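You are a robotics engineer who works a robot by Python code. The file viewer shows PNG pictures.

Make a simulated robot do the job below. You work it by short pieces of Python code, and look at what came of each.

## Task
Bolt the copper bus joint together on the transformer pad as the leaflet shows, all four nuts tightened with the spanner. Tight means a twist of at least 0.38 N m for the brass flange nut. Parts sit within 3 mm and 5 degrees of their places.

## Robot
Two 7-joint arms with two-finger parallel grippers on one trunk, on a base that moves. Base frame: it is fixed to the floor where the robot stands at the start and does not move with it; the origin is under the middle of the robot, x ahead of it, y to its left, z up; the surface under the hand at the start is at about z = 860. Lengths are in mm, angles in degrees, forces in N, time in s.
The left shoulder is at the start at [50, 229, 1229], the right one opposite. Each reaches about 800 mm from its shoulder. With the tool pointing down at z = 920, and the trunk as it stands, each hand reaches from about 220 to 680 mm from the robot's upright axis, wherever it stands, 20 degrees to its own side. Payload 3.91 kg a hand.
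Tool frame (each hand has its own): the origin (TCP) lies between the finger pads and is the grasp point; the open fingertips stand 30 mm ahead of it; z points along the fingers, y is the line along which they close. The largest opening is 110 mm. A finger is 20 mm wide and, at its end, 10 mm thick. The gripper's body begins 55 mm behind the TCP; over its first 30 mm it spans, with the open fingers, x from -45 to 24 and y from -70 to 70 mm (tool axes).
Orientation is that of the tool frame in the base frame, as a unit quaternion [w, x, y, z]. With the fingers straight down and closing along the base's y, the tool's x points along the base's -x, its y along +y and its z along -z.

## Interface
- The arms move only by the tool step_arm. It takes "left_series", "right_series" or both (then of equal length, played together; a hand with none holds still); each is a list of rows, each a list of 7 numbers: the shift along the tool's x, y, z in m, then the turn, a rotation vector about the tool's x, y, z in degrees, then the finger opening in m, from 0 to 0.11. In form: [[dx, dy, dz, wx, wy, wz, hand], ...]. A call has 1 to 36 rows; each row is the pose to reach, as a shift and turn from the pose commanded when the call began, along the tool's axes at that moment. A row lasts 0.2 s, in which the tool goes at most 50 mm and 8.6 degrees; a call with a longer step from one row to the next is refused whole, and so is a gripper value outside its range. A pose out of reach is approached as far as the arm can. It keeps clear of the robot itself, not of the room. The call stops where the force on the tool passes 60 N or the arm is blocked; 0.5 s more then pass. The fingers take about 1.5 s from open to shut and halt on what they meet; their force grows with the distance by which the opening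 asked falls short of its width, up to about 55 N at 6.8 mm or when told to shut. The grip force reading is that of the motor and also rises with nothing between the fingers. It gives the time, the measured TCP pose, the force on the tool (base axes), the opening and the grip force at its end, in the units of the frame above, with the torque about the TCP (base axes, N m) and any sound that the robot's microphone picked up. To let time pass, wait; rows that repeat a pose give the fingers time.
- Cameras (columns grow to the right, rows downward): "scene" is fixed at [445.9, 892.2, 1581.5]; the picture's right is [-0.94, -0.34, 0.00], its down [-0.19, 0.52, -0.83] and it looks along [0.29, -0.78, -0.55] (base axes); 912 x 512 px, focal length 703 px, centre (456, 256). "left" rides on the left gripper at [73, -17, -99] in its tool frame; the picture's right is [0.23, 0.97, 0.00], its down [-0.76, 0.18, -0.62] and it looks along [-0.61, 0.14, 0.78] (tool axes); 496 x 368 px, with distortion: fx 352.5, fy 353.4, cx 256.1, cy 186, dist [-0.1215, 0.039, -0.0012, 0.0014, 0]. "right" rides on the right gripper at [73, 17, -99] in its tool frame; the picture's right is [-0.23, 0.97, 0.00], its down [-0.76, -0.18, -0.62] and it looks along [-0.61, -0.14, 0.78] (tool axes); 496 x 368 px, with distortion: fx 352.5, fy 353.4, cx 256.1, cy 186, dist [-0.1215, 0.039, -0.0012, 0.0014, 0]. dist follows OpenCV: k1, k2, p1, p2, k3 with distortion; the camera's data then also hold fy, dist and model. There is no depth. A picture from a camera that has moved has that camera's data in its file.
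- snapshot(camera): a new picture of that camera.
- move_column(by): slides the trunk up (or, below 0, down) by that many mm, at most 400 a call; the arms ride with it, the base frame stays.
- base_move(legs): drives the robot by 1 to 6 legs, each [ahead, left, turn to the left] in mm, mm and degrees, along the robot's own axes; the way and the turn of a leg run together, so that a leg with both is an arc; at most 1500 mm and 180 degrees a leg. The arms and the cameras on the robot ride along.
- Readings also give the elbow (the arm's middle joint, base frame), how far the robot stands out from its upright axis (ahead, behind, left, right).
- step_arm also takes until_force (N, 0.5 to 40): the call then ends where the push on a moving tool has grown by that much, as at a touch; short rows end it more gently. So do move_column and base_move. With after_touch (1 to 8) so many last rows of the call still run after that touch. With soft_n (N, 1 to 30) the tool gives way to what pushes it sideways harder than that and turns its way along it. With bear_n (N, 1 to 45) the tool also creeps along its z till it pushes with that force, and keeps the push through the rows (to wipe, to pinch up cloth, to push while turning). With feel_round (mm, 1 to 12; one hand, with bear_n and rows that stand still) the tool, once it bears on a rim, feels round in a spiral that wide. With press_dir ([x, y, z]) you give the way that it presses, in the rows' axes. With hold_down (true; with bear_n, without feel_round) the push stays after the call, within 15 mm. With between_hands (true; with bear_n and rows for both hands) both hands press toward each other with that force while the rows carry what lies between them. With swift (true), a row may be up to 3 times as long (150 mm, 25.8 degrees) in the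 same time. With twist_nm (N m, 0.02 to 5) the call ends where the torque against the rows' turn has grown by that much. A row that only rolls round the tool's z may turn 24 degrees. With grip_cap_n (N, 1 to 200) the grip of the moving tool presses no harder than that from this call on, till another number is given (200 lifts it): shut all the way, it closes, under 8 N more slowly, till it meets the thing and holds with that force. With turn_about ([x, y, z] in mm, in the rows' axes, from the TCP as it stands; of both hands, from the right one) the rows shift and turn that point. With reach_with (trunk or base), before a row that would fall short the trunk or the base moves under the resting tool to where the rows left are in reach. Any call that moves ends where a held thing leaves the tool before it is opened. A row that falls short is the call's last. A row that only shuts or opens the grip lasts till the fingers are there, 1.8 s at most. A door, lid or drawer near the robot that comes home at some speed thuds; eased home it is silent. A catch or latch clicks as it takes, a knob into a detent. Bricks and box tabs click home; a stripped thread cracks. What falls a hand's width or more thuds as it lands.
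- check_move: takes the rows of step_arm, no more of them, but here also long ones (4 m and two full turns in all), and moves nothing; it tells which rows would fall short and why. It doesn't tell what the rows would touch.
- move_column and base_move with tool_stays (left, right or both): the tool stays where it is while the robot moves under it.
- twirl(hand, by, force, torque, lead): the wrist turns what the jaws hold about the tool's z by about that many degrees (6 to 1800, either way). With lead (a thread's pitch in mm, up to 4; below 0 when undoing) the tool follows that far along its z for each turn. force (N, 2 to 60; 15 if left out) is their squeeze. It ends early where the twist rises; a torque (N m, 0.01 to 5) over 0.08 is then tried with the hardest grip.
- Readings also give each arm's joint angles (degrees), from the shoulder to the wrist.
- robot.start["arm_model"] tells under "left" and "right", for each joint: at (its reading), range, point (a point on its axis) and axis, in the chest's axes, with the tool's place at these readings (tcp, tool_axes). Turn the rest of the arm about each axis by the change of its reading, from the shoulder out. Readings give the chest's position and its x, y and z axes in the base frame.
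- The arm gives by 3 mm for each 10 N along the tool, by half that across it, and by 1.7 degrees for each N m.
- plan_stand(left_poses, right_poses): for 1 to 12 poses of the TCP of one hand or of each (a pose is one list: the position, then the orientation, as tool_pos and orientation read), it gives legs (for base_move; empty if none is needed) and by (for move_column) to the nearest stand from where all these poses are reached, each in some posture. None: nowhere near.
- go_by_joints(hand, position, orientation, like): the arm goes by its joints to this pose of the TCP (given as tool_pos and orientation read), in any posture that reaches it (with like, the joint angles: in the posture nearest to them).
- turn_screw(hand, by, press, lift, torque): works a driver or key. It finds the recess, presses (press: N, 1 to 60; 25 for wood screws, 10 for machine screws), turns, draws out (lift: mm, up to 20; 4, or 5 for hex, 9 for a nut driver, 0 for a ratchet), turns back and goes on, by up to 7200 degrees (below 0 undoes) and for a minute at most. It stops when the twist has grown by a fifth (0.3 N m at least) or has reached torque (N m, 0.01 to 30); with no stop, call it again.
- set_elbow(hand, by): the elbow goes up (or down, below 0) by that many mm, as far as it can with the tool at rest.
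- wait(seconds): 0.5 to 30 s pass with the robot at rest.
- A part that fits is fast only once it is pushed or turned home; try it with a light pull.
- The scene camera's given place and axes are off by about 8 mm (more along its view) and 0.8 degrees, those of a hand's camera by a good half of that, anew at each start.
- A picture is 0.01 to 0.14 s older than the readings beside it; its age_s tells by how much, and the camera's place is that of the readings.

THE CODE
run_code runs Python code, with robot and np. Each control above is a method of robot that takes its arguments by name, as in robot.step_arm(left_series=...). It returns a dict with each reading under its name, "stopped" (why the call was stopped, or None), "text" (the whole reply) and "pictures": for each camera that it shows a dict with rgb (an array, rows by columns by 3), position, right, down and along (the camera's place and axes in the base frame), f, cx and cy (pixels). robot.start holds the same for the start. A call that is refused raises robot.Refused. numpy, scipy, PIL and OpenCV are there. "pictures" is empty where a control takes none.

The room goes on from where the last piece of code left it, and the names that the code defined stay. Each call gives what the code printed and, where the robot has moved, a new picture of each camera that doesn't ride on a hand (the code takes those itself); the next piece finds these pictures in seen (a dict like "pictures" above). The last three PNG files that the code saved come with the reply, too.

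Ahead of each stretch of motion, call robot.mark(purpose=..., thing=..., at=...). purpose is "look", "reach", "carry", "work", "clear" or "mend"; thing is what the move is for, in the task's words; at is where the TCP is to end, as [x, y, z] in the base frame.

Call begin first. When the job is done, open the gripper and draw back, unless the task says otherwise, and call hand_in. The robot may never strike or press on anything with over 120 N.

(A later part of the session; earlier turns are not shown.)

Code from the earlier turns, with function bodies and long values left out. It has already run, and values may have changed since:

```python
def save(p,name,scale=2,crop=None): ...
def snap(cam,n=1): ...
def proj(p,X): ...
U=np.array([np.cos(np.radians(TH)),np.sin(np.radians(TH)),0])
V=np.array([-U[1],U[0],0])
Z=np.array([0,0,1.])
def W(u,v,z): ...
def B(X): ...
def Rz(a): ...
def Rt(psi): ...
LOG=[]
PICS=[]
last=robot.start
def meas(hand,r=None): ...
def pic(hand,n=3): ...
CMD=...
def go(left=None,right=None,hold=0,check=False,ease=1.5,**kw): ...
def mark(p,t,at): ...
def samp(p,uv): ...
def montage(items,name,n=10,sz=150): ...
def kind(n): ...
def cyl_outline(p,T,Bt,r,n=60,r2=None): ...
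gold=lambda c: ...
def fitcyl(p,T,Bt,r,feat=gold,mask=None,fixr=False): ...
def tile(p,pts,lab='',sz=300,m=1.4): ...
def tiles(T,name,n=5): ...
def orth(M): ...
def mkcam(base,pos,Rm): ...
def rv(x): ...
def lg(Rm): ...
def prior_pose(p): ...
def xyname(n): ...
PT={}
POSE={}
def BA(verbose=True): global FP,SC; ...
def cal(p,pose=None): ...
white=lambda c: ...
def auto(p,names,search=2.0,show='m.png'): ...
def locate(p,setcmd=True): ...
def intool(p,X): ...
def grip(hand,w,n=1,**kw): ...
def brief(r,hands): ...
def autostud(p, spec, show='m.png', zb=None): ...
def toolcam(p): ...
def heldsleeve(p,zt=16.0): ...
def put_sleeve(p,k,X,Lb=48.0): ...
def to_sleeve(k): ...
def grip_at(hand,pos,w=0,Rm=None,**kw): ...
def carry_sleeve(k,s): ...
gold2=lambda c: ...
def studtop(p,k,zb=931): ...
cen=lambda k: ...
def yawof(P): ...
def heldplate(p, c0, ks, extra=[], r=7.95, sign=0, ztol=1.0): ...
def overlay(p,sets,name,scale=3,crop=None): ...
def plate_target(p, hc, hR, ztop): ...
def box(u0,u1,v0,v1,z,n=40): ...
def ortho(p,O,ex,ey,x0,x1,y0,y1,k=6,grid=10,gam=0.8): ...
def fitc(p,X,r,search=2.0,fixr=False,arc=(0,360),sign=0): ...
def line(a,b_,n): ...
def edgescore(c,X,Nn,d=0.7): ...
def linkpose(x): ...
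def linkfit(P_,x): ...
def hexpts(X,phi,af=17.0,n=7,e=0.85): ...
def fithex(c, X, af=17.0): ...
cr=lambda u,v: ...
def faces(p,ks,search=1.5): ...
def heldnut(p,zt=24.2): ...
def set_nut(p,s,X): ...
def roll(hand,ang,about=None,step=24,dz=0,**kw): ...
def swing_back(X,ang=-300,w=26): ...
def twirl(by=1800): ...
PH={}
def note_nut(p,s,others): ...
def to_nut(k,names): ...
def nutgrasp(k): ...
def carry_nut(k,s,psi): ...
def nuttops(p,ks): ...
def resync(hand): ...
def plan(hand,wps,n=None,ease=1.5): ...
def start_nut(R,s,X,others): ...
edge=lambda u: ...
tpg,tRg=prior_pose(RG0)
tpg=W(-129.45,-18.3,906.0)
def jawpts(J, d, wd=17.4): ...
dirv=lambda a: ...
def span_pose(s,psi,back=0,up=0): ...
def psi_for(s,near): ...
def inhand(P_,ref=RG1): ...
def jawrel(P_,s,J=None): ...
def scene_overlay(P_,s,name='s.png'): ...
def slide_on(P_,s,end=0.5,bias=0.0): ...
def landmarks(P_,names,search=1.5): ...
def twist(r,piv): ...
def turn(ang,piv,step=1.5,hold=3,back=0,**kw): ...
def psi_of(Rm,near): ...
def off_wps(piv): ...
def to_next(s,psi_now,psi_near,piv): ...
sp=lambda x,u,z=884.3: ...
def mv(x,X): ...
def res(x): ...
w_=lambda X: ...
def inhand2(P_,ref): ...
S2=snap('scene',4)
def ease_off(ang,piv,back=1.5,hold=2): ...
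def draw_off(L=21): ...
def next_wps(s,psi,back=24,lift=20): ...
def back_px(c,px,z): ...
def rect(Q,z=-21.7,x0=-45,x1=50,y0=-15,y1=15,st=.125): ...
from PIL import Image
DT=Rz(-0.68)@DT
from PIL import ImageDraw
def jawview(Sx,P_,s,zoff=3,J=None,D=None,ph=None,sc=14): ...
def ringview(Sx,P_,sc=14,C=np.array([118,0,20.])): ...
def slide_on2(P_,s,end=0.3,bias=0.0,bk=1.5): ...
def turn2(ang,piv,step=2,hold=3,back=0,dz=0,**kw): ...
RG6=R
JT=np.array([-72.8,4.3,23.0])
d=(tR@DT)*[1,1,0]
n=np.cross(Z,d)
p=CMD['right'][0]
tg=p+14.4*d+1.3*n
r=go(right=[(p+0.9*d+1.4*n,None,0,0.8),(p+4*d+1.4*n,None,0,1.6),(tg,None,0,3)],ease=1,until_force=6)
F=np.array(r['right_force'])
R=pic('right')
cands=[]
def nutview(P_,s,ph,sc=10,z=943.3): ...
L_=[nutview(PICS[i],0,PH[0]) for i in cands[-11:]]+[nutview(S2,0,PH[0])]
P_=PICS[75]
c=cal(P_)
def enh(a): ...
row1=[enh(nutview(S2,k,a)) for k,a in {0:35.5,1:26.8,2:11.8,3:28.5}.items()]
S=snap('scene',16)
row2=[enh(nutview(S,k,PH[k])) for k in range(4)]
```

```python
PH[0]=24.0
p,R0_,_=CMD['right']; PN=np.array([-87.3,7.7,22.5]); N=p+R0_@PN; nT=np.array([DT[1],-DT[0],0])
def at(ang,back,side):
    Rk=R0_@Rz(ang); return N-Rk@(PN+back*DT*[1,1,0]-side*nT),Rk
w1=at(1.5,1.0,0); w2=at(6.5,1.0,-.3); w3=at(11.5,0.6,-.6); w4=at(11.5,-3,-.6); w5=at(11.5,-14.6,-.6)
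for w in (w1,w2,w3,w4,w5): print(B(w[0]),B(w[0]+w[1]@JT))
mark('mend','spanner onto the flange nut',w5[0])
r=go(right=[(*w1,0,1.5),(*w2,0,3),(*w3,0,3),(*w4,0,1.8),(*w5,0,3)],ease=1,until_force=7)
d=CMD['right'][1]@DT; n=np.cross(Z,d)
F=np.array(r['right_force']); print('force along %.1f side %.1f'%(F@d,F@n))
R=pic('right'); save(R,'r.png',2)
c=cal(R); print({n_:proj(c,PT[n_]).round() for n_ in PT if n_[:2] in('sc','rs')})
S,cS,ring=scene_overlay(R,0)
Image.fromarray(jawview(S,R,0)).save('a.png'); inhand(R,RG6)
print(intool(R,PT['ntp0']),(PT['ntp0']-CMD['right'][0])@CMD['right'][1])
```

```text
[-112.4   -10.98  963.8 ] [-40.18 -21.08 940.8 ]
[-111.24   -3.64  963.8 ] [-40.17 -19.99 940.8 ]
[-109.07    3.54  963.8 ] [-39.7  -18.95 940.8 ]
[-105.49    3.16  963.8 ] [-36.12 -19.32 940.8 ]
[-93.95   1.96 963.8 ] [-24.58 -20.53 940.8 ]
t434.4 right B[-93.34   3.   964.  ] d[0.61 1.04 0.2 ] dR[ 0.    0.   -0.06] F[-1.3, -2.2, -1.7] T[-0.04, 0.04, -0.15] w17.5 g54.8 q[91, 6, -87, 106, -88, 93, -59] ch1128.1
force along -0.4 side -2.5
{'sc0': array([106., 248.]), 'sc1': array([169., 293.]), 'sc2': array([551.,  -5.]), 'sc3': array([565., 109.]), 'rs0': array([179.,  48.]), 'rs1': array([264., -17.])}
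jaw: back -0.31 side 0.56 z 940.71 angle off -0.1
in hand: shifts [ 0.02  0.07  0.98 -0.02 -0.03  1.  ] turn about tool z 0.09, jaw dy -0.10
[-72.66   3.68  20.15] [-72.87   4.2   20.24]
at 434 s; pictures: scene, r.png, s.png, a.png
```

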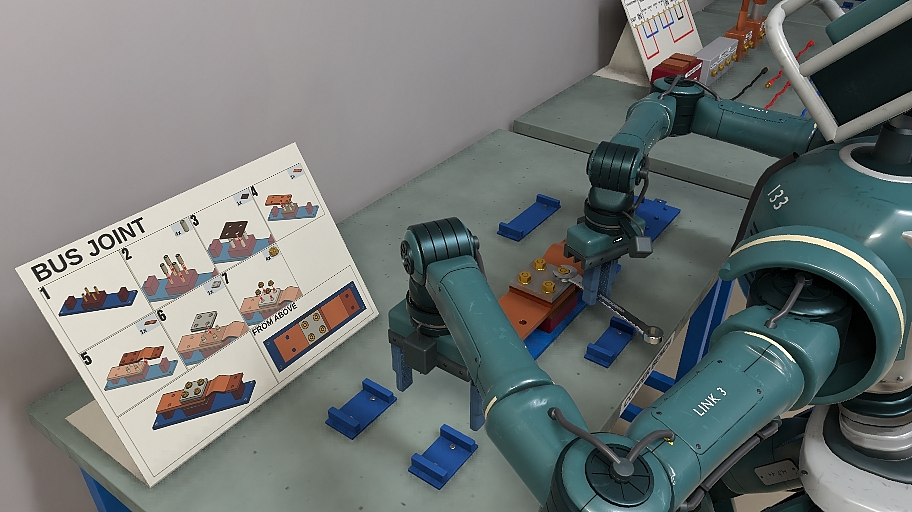

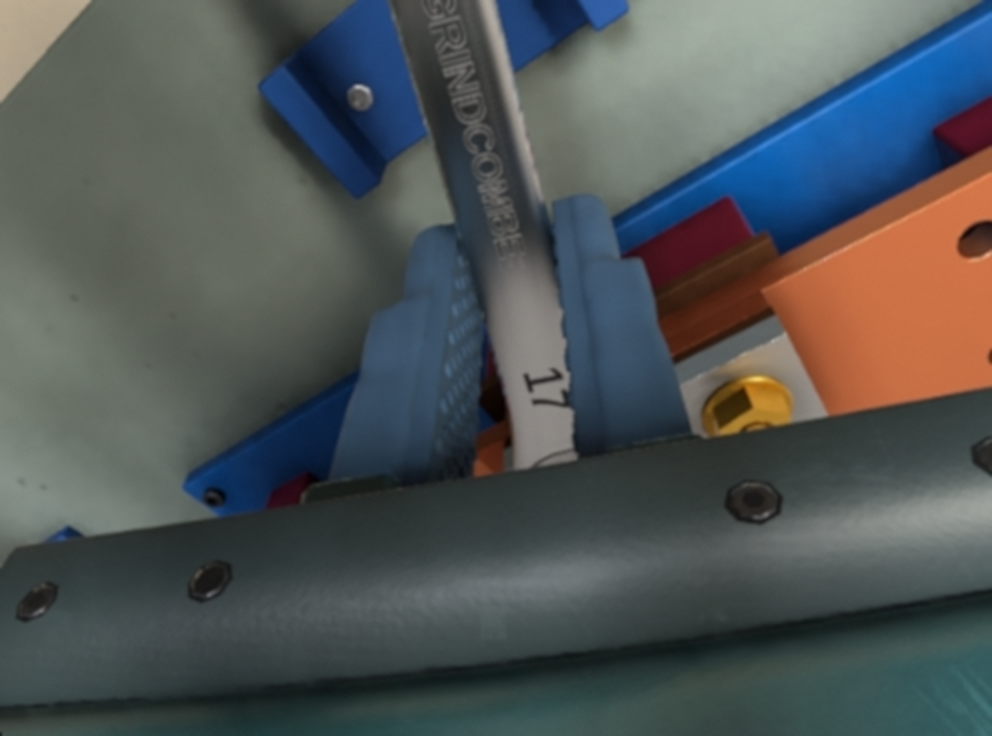

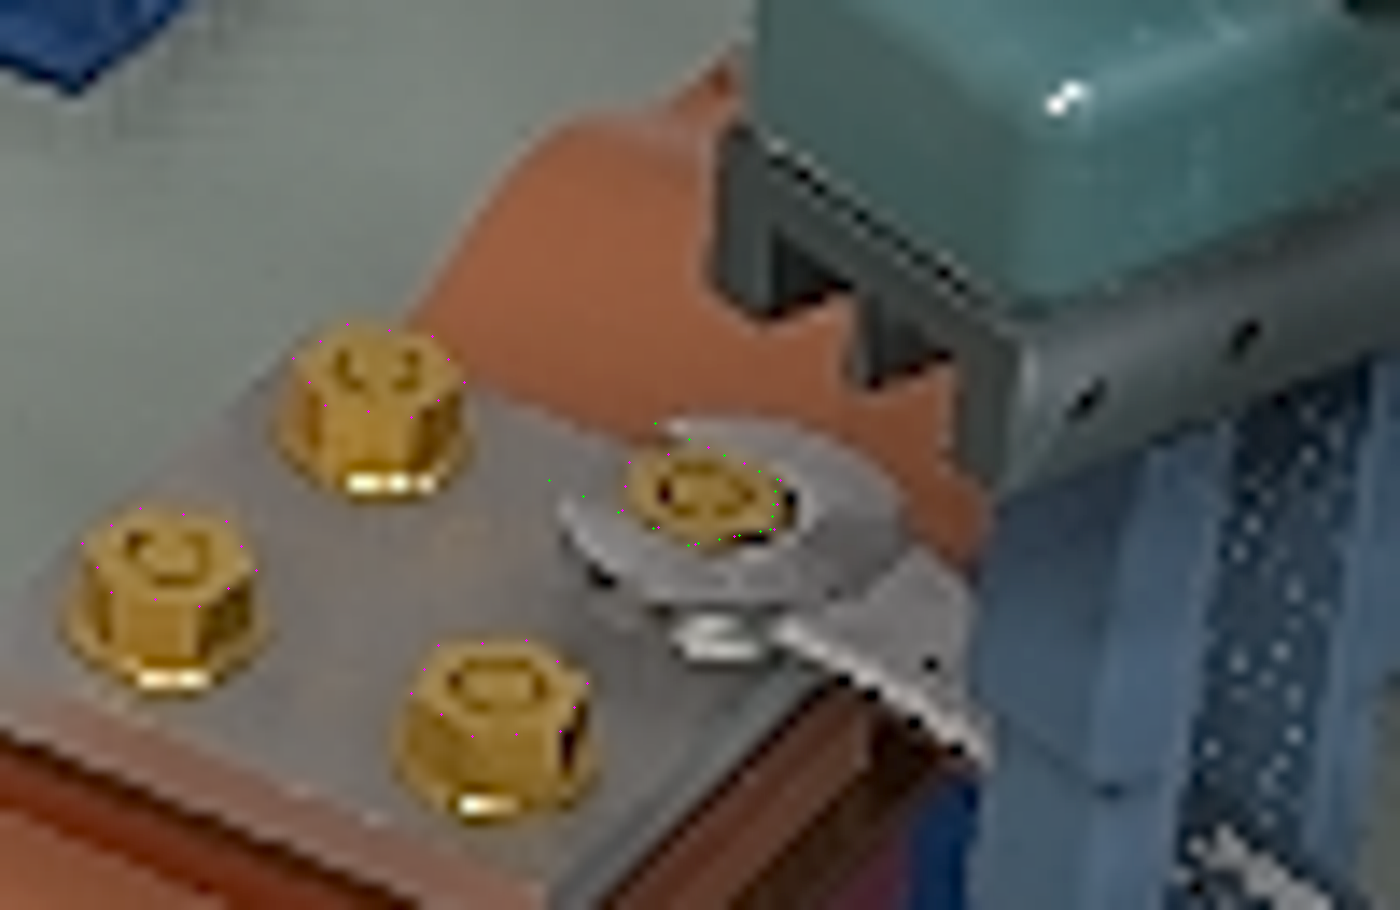

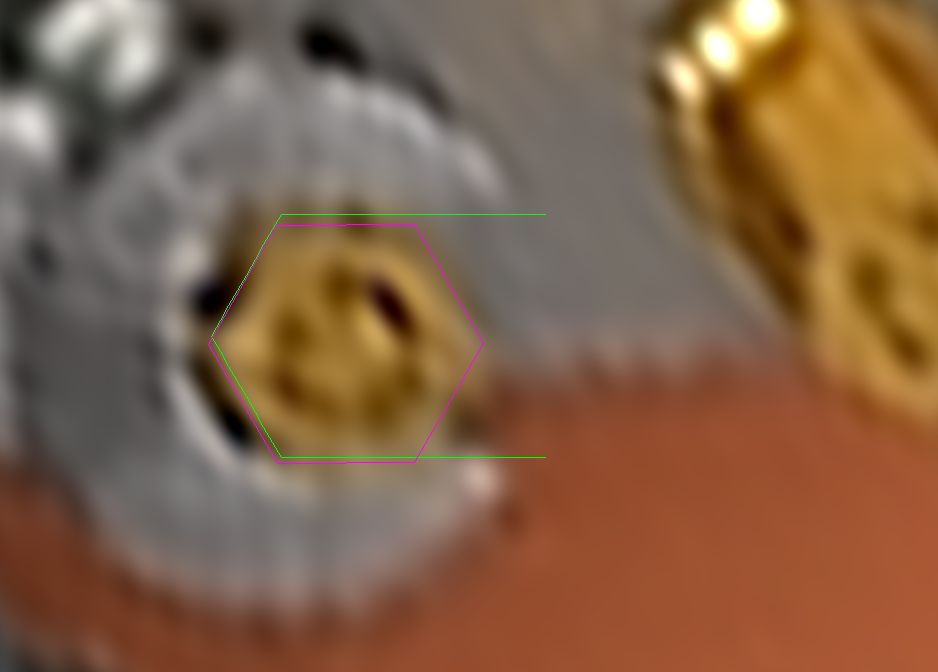

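```python
RN2=R
PIV=np.array([-72.7,3.8,22.5])
M=turn2(28,PIV,twist_nm=0.6)
R=pic('right'); save(R,'r.png',2); S=snap('scene',8)
Image.fromarray(jawview(S,R,0,ph=PH[0]-26)).save('a.png')
```

```text
t438.7 right B[-75.46  30.51 963.1 ] d[-0.35 -1.21 -0.7 ] dR[-0.06 -0.1   0.97] F[-3.6, -5.0, -2.7] T[-0.02, 0.13, 0.42] w17.5 g55.2 q[92, 1, -87, 98, -88, 93, -35] ch1129.4
   >> None {'left_mean force': [0.11, 0.25, -0.02], 'right_mean force': [-3.45, -4.23, -2.3]}
   psi -48.4 twist about the stud 0.79 N m; force along 0.9 side -5.4 up -2.3
at 439 s; pictures: scene, r.png, a.png
```

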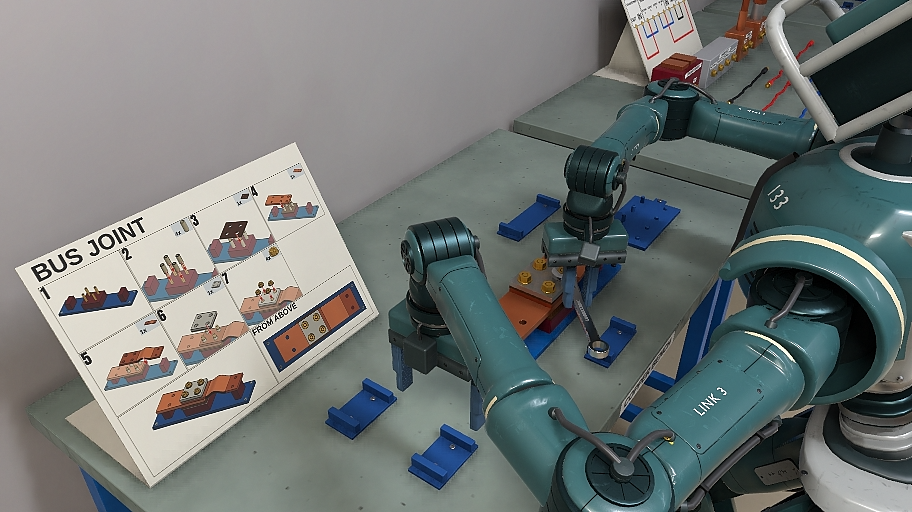

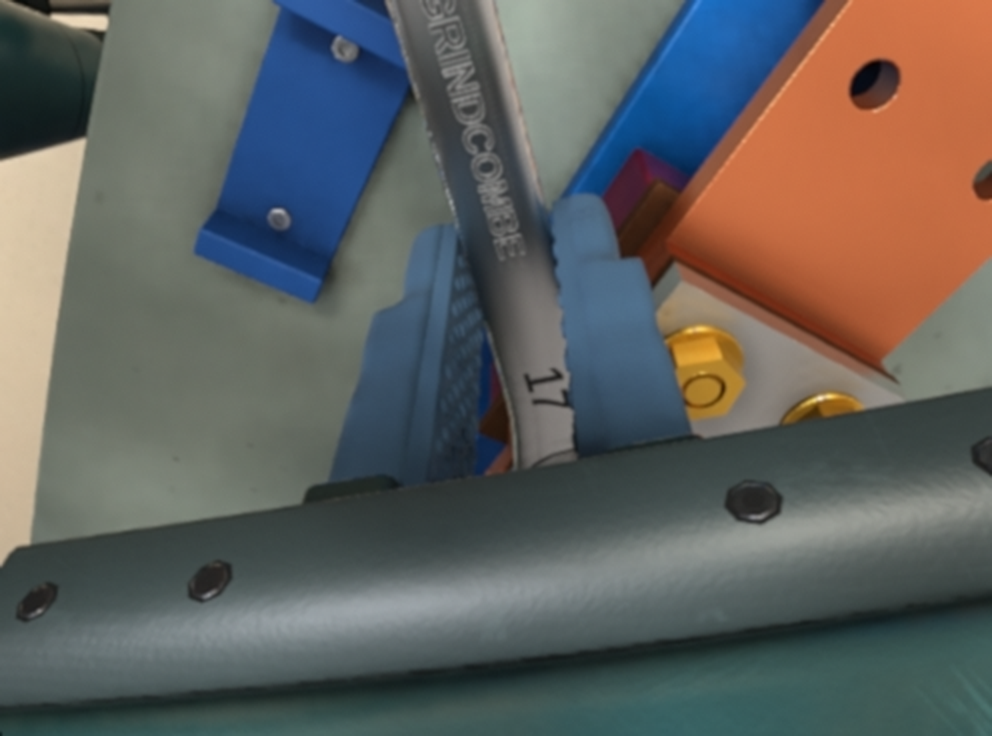

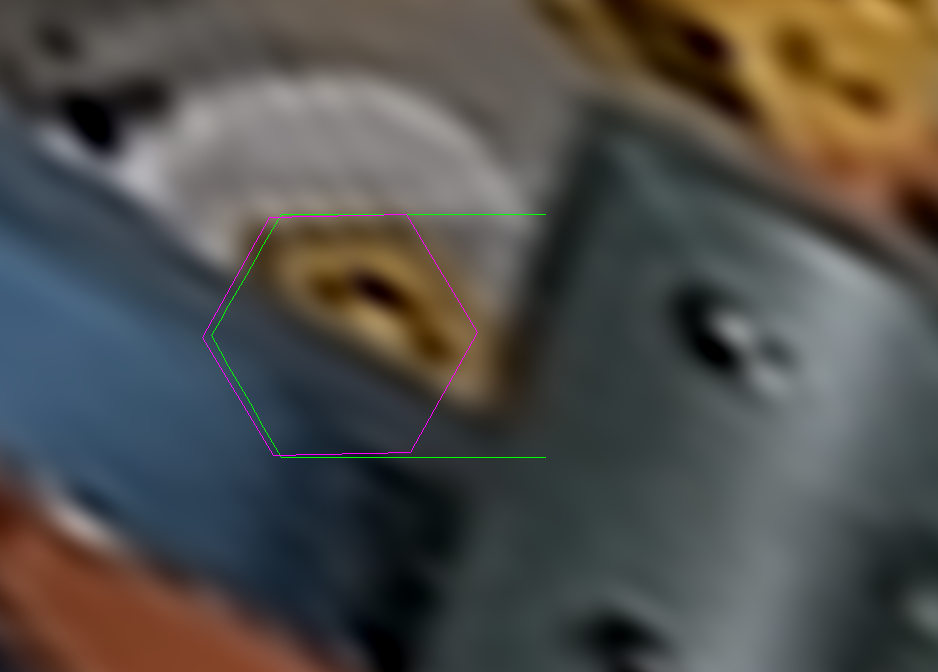

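```python
RT0=R
M=ease_off(2.8,PIV,hold=0,back=1.0)
PH[0]=(24-25)%60
if abs(M)<0.15:
    r=draw_off()
    R=pic('right'); save(R,'r.png',2)
    S,cS,ring=scene_overlay(R,0)
    for P_ in (RT0,R):
        c=cal(P_); print({n_:proj(c,PT[n_]).round() for n_ in PT if n_[:2] in('sc','rs') or n_[:3]=='ntp'})
```

```text
t439.6 right B[-76.53  29.89 963.4 ] d[ 1.92  0.13 -0.4 ] dR[ 0.18 -0.37 -0.24] F[-1.1, -2.0, -2.1] T[-0.02, 0.1, -0.15] w17.5 g54.6 q[92, 1, -87, 98, -88, 92, -36] ch1129.4
   psi -46.8 twist about the stud -0.01 N m; force along 0.7 side -2.2 up -2.1
t441.1 right B[-96.74  40.7  961.5 ] d[-0.32  0.07 -2.3 ] dR[ 0.18 -0.37  0.24] F[-0.4, 0.7, -0.9] T[-0.02, 0.01, 0.0] w17.5 g55.0 q[92, -1, -87, 100, -88, 92, -33] ch1129.4
jaw: back 22.20 side 1.34 z 939.06 angle off 0.1
{'sc0': array([176., 290.]), 'sc1': array([249., 312.]), 'sc2': array([ 464., -135.]), 'sc3': array([570., -31.]), 'ntp0': array([297., 254.]), 'ntp1': array([358., 277.]), 'ntp2': array([352., 195.]), 'ntp3': array([417., 225.]), 'rs0': array([139., 109.]), 'rs1': array([171.,  23.])}
{'sc0': array([183., 302.]), 'sc1': array([252., 324.]), 'sc2': array([477., -67.]), 'sc3': array([566.,  25.]), 'ntp0': array([311., 279.]), 'ntp1': array([366., 299.]), 'ntp2': array([367., 229.]), 'ntp3': array([423., 256.]), 'rs0': array([160., 134.]), 'rs1': array([198.,  57.])}
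at 441 s; pictures: scene, r.png, s.png
```

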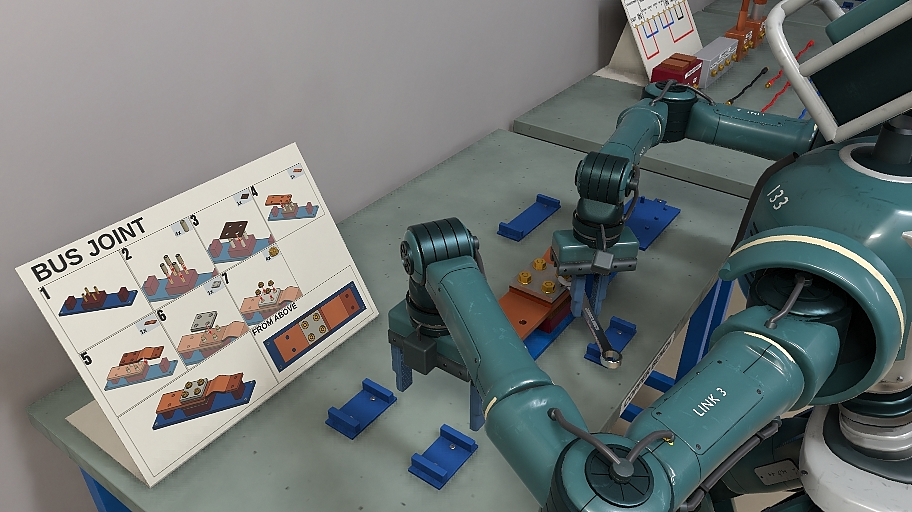

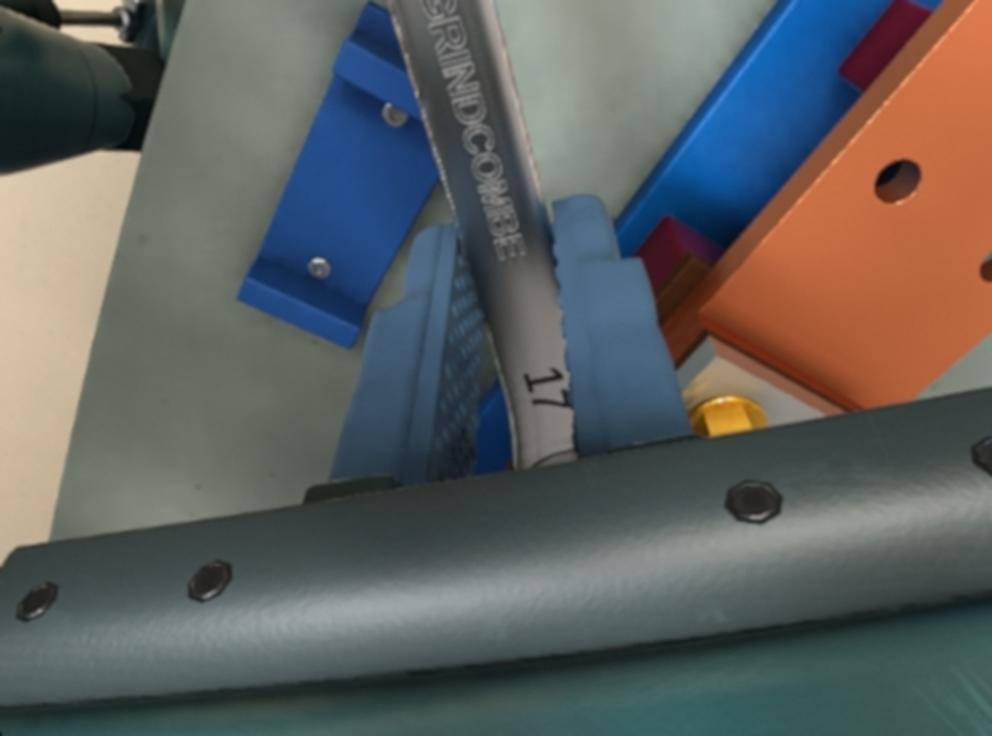

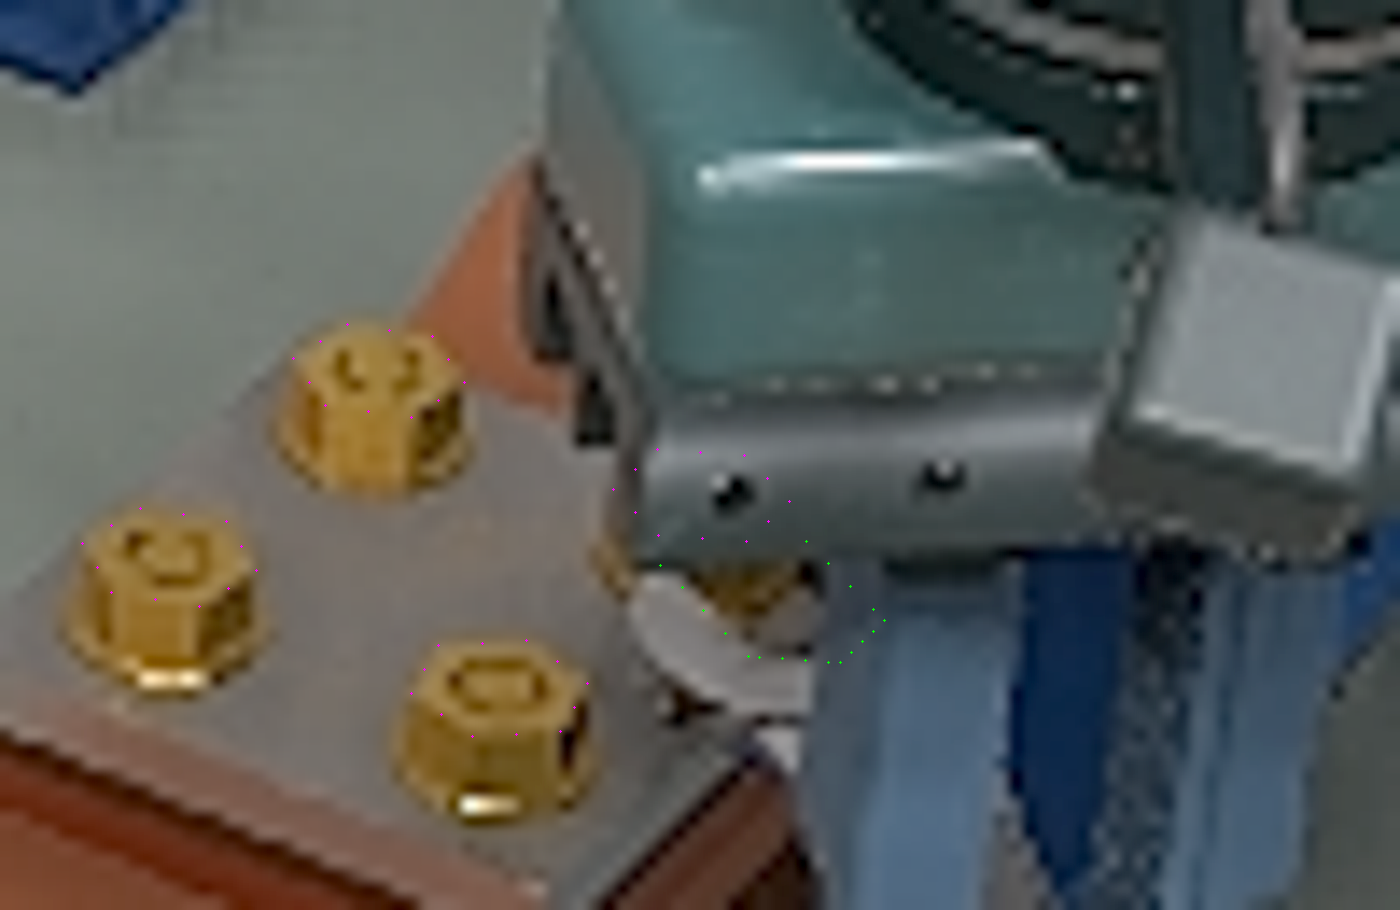

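```python
landmarks(RT0,['rs0','rs1'],2.5); locate(RT0,False)
c=cal(RT0); X,ph,af=fithex(c,PT['ntp2']); print(B(X),ph,af)
Image.fromarray(np.concatenate([nutview(RT0,2,11.8,20),nutview(RN2,2,11.8,20)],1)).save('a.png')
for r_ in LOG:
    if 'right_tool_pos' in r_ and 358<r_['t']<378:
        tp,tR=meas('right',r_); print(r_['t'],B(tp).round(1),round(psi_of(tR,0),1),r_.get('right_mean force',r_['right_force']),r_['right_ft_torque'])
```

```text
located [-75.88  30.73 962.64] vs cmd [-0.78 -0.99 -1.16] [-0.12 -0.08  0.97] res [-0.2  0.4  0.1 -0.4 -0.3  0.5  0.2  0.   0.1 -0.1]
[-24.49  25.37 943.56] 14.97577759178355 16.71538327838619
360.8 [-119.1   14.2  966.1] 1.3 [-0.4, 0.2, -1.3] [-0.02, -0.02, -0.03]
363.1 [-98.   19.8 964.5] 1.3 [-2.7, -0.1, 0.0] [-0.06, -0.04, -0.1]
365.0 [-96.2  30.8 964.5] -6.6 [-5.28, -0.47, -0.07] [-0.02, 0.02, -0.09]
367.3 [-94.6  44.  965.1] -18.5 [-3.42, -1.51, -1.48] [0.11, 0.05, -0.02]
369.9 [-84.6  64.7 965.3] -36.0 [-6.21, -2.95, -0.23] [0.15, -0.11, 0.13]
376.0 [110.1 -43.5 965.2] 162.1 [0.4, 0.5, -0.7] [0.03, 0.03, -0.03]
at 441 s; pictures: a.png
```

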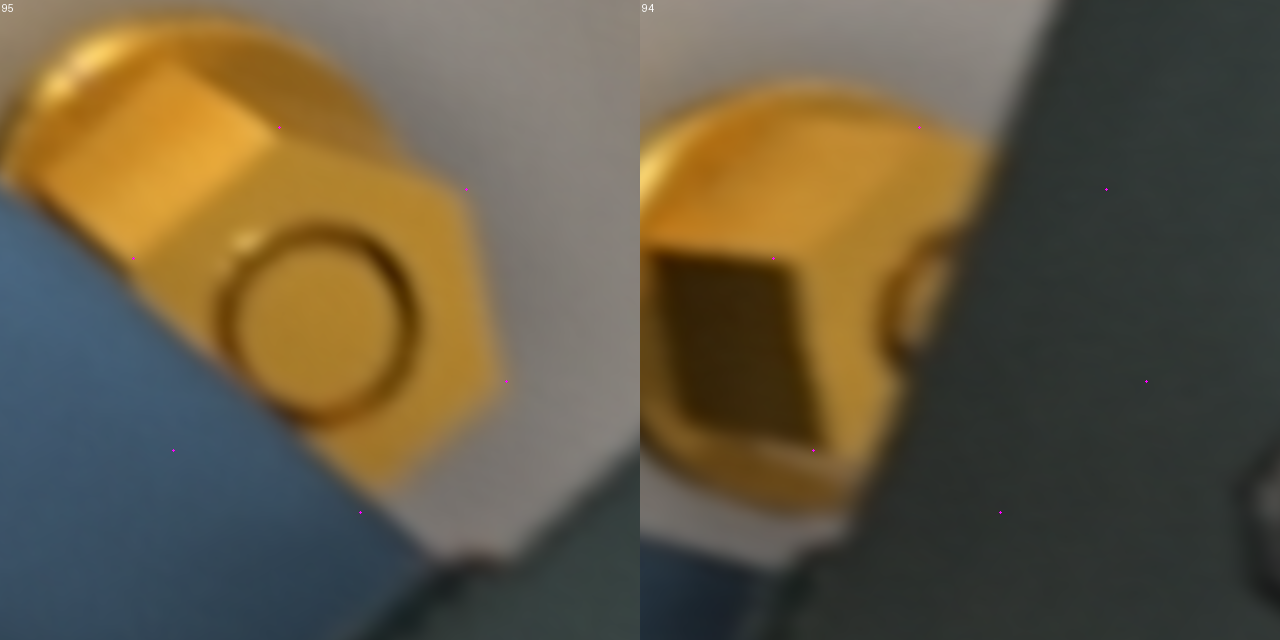

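```python
PH[2]=11.0
for r_ in LOG:
    if 'right_tool_pos' in r_ and 376<r_['t']<390:
        tp,tR=meas('right',r_); print(r_['t'],B(tp).round(1),round(psi_of(tR,-90),1),r_['right_force'],r_['right_width'])
print(B(tpg),psi_of(tRg,-90))
p,R0_,_=CMD['right']; d0=(R0_@DT)*[1,1,0]
Rm=Rt(-91.3); tg=W(-129.3,-18.3,912)
wps=[(p-9*d0+[0,0,12],R0_,0,8),(W(-122,10,974),Rt(-70),0,25),(W(-129.3,-17,945),Rm,0,22),(tg+[0,0,8],Rm,0,14),(tg,Rm,0,6)]
for w in wps: print(B(w[0]),B(w[0]+w[1]@JT),B(w[0]+w[1]@np.array([128,0,22])))
go(right=wps,check=True)
```

```text
378.8 [   0.5  -32.2 1013.5] -142.1 [-0.4, 0.0, -1.7] 19.1
381.7 [-127.1  -13.8  914.3] -90.9 [0.1, -0.7, -1.0] 19.1
383.4 [-127.1  -13.8  908.5] -90.9 [0.1, -0.4, -0.6] 19.1
384.1 [-127.   -13.9  909. ] -90.3 [-0.2, 0.5, 0.1] 31.9
385.2 [-132.5    3.6  903.8] -90.6 [-0.1, 0.0, 0.4] 31.9
385.7 [-127.8    2.5  904. ] -90.7 [0.1, -0.1, 1.2] 17.8
[-129.45  -18.3   906.  ] -90.4575318734774
[-104.12   45.28  975.8 ] [-50.92  -4.6  952.8 ] [-192.16  138.19  953.8 ]
[-122.   10.  974.] [-93.06 -56.94 951.  ] [-165.78  130.28  952.  ]
[-129.3  -17.   945. ] [-126.65  -89.88  922.  ] [-126.4   110.97  923.  ]
[-129.3  -18.3  920. ] [-126.65  -91.18  897.  ] [-126.4   109.67  898.  ]
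[-129.3  -18.3  912. ] [-126.65  -91.18  889.  ] [-126.4   109.67  890.  ]
12 every row is in reach
at 441 s; pictures: scene
```

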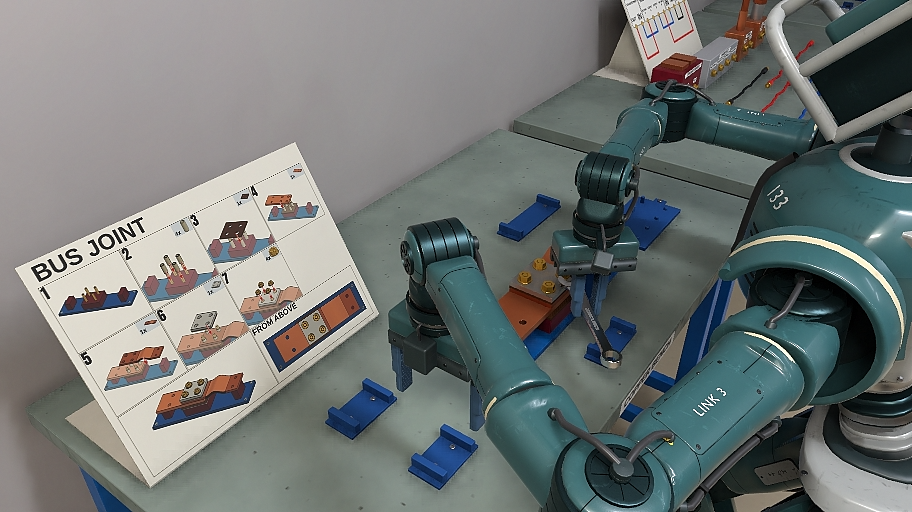

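```python
fin=W(-129.3,-18.3,903.6)
mark('carry','spanner back to its rest',fin)
r=go(right=wps)
r=go(right=[(fin,None,0,2.5)],ease=1,until_force=3)
R=pic('right'); save(R,'r.png',2)
S=snap('scene',6); save(S,'s.png',6,(530,250,700,400))
```

```text
t443.8 right B[-129.48  -15.85  911.5 ] d[-0.18  2.45 -0.5 ] dR[ 0.04 -0.25 -0.15] F[0.4, 0.1, -1.2] T[0.01, 0.01, -0.01] w17.5 g55.0 q[88, 9, -93, 115, -94, 88, 18] ch1129.4
t445.5 right B[-128.01  -18.45  904.  ] d[ 1.29 -0.15  0.4 ] dR[-0.12 -0.23 -0.15] F[0.3, -1.3, -1.0] T[-0.04, -0.01, 0.0] w17.5 g55.6 q[87, 9, -94, 115, -95, 87, 18] ch1129.4
   >> stopped in row 5 (right hand): the force on the tool changed by as much as was asked; the commanded pose now lies on the row's line, as far along as the tool got {'stopped in row 5 (right hand)': "the force on the tool changed by as much as was asked; the commanded pose now lies on the row's line, as far along as the tool got"}
   (CMD position reset to the reading)
at 445 s; pictures: scene, r.png, s.png
```

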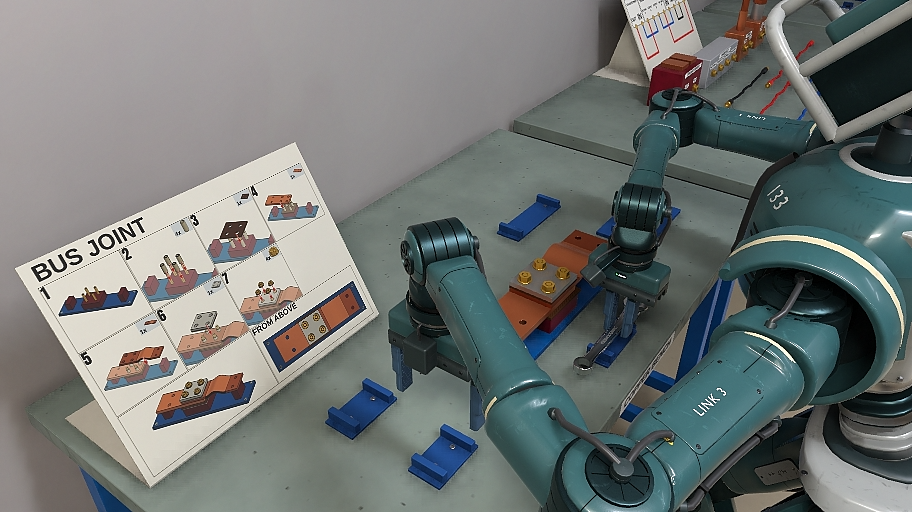

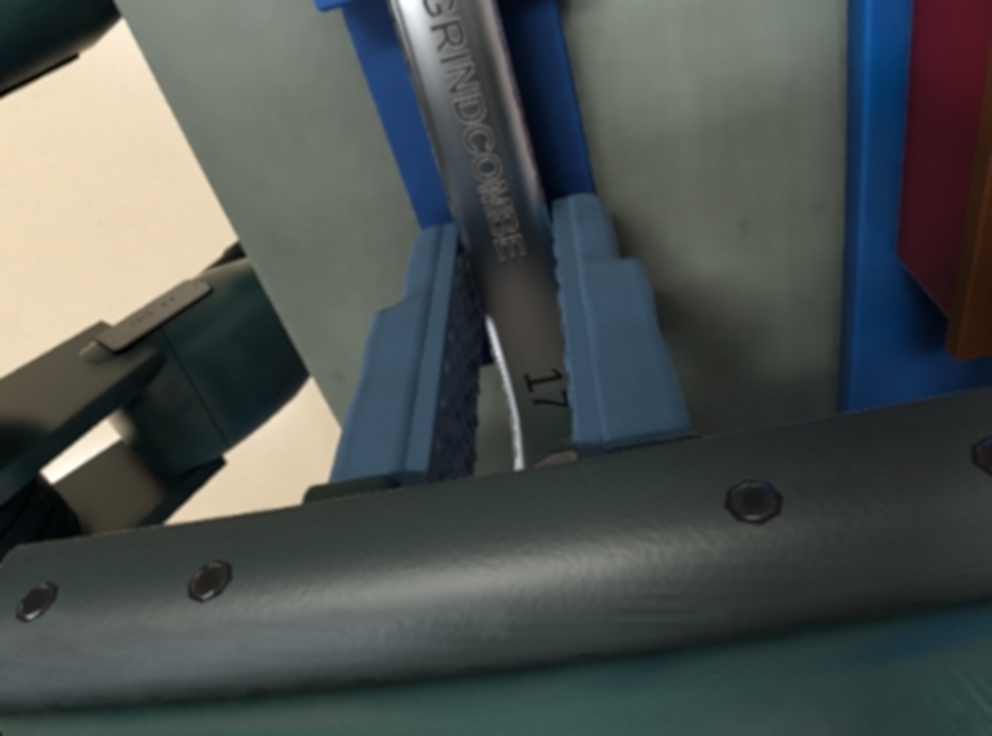

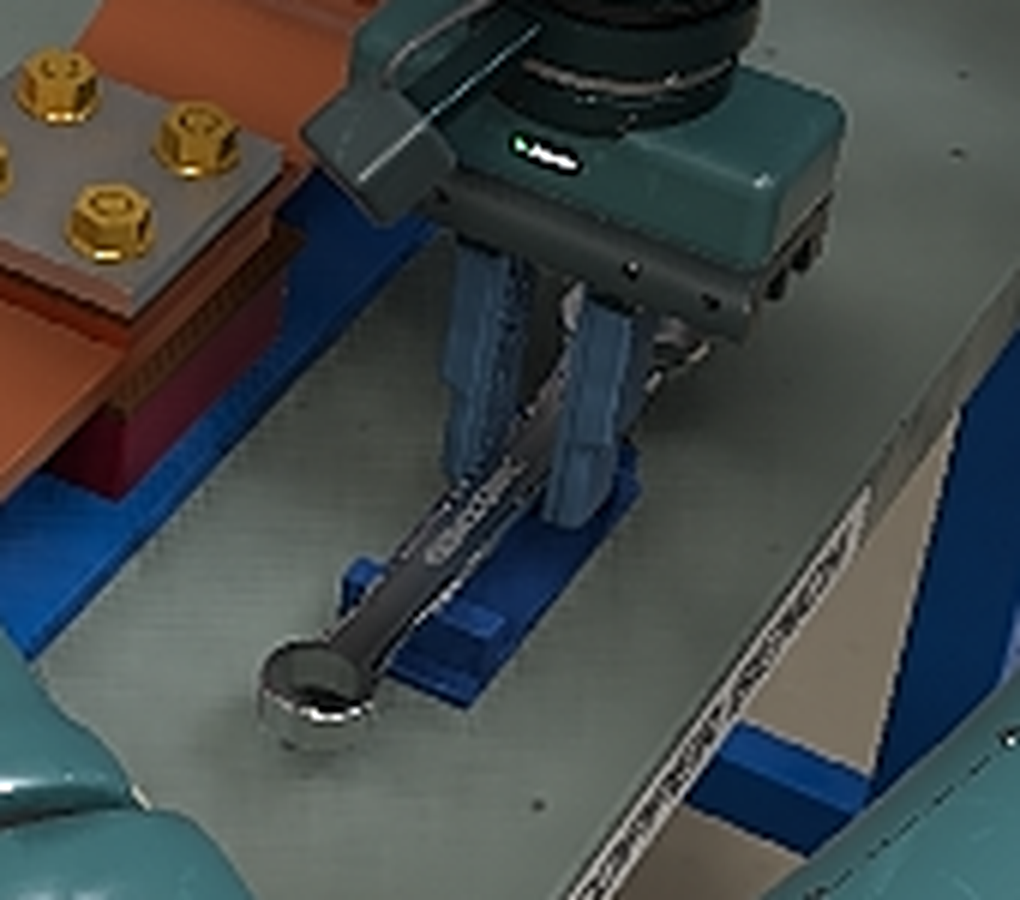

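```python
p=CMD['right'][0]; up=W(-128,-18,1060)
mark('clear','spanner',up)
grip('right',32)
r=go(right=[(p+[0,0,30],None,32,14),(up,None,60,35)])
R=pic('right'); save(R,'r.png',2)
S=snap('scene',12); save(S,'s.png',6,(470,190,700,390))
```

```text
t446.0 right B[-128.04  -18.36  904.1 ] d[-0.03  0.1   0.1 ] dR[-0.12 -0.23 -0.15] F[0.3, 0.7, -0.4] T[-0.01, -0.01, 0.01] w31.6 g0.0 q[87, 9, -94, 115, -95, 87, 18] ch1129.4
   >> None {'left_mean force': [-0.08, -0.23, -0.13], 'right_mean force': [-0.11, -0.15, -0.13]}
t448.0 right B[-130.69  -16.71 1061.7 ] d[-2.69  1.29  1.7 ] dR[ 0.04 -0.25 -0.15] F[0.3, 0.4, 0.0] T[0.03, 0.02, -0.04] w59.5 g0.1 q[101, 8, -76, 111, -74, 100, 17] ch1129.3
at 448 s; pictures: scene, r.png, s.png
```

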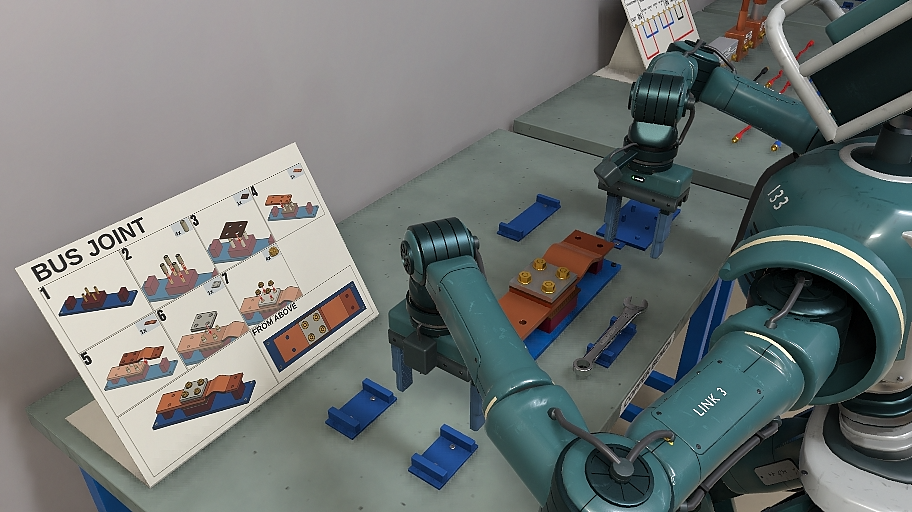

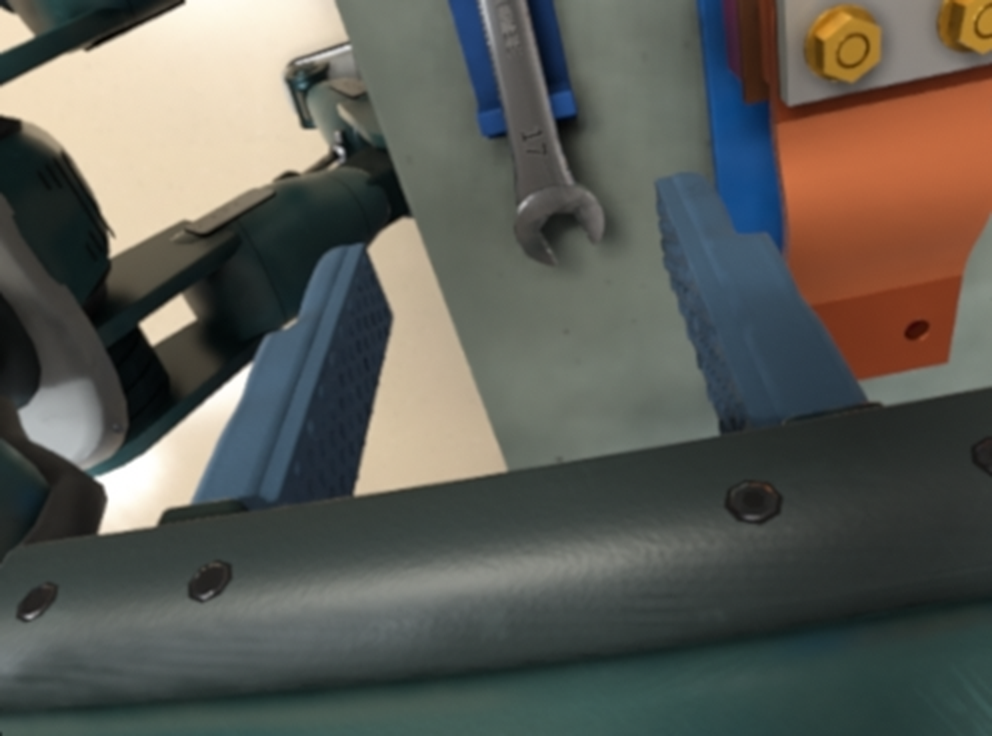

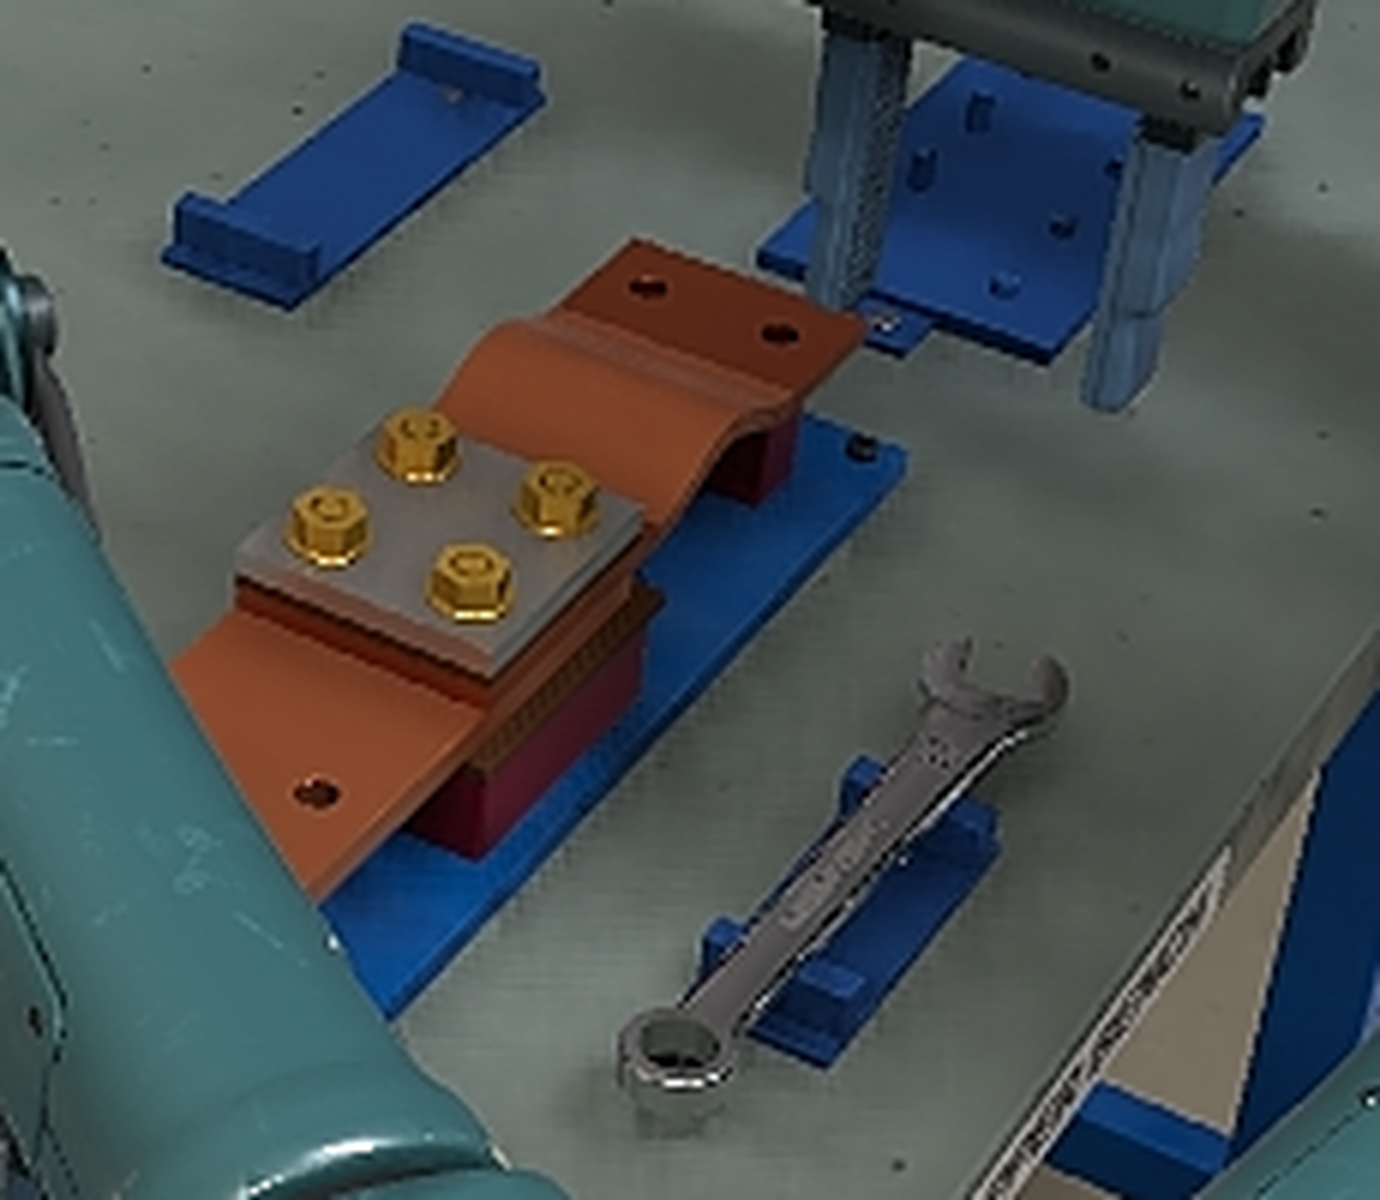

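```python
row=[nutview(R,0,PH[0]),nutview(R,1,PH[1]),enh(nutview(S,2,PH[2])),enh(nutview(S,3,PH[3]))]
Image.fromarray(np.concatenate(row,1)).save('a.png')
Image.fromarray(np.concatenate([robot.start['pictures']['scene']['rgb'],S['rgb']],0)).resize((1368,1536),Image.LANCZOS).save('b.png')
save(S,'s.png',4,(10,135,385,490))
print([ (r_['t'],k,r_[k]) for r_ in LOG for k in r_ if 'sound' in k.lower() or 'hear' in k.lower() or 'micro' in k.lower()])
print(last['left_width'],last['right_width'])
```

```text
[]
97.7 59.5
at 448 s; pictures: a.png, b.png, s.png
```

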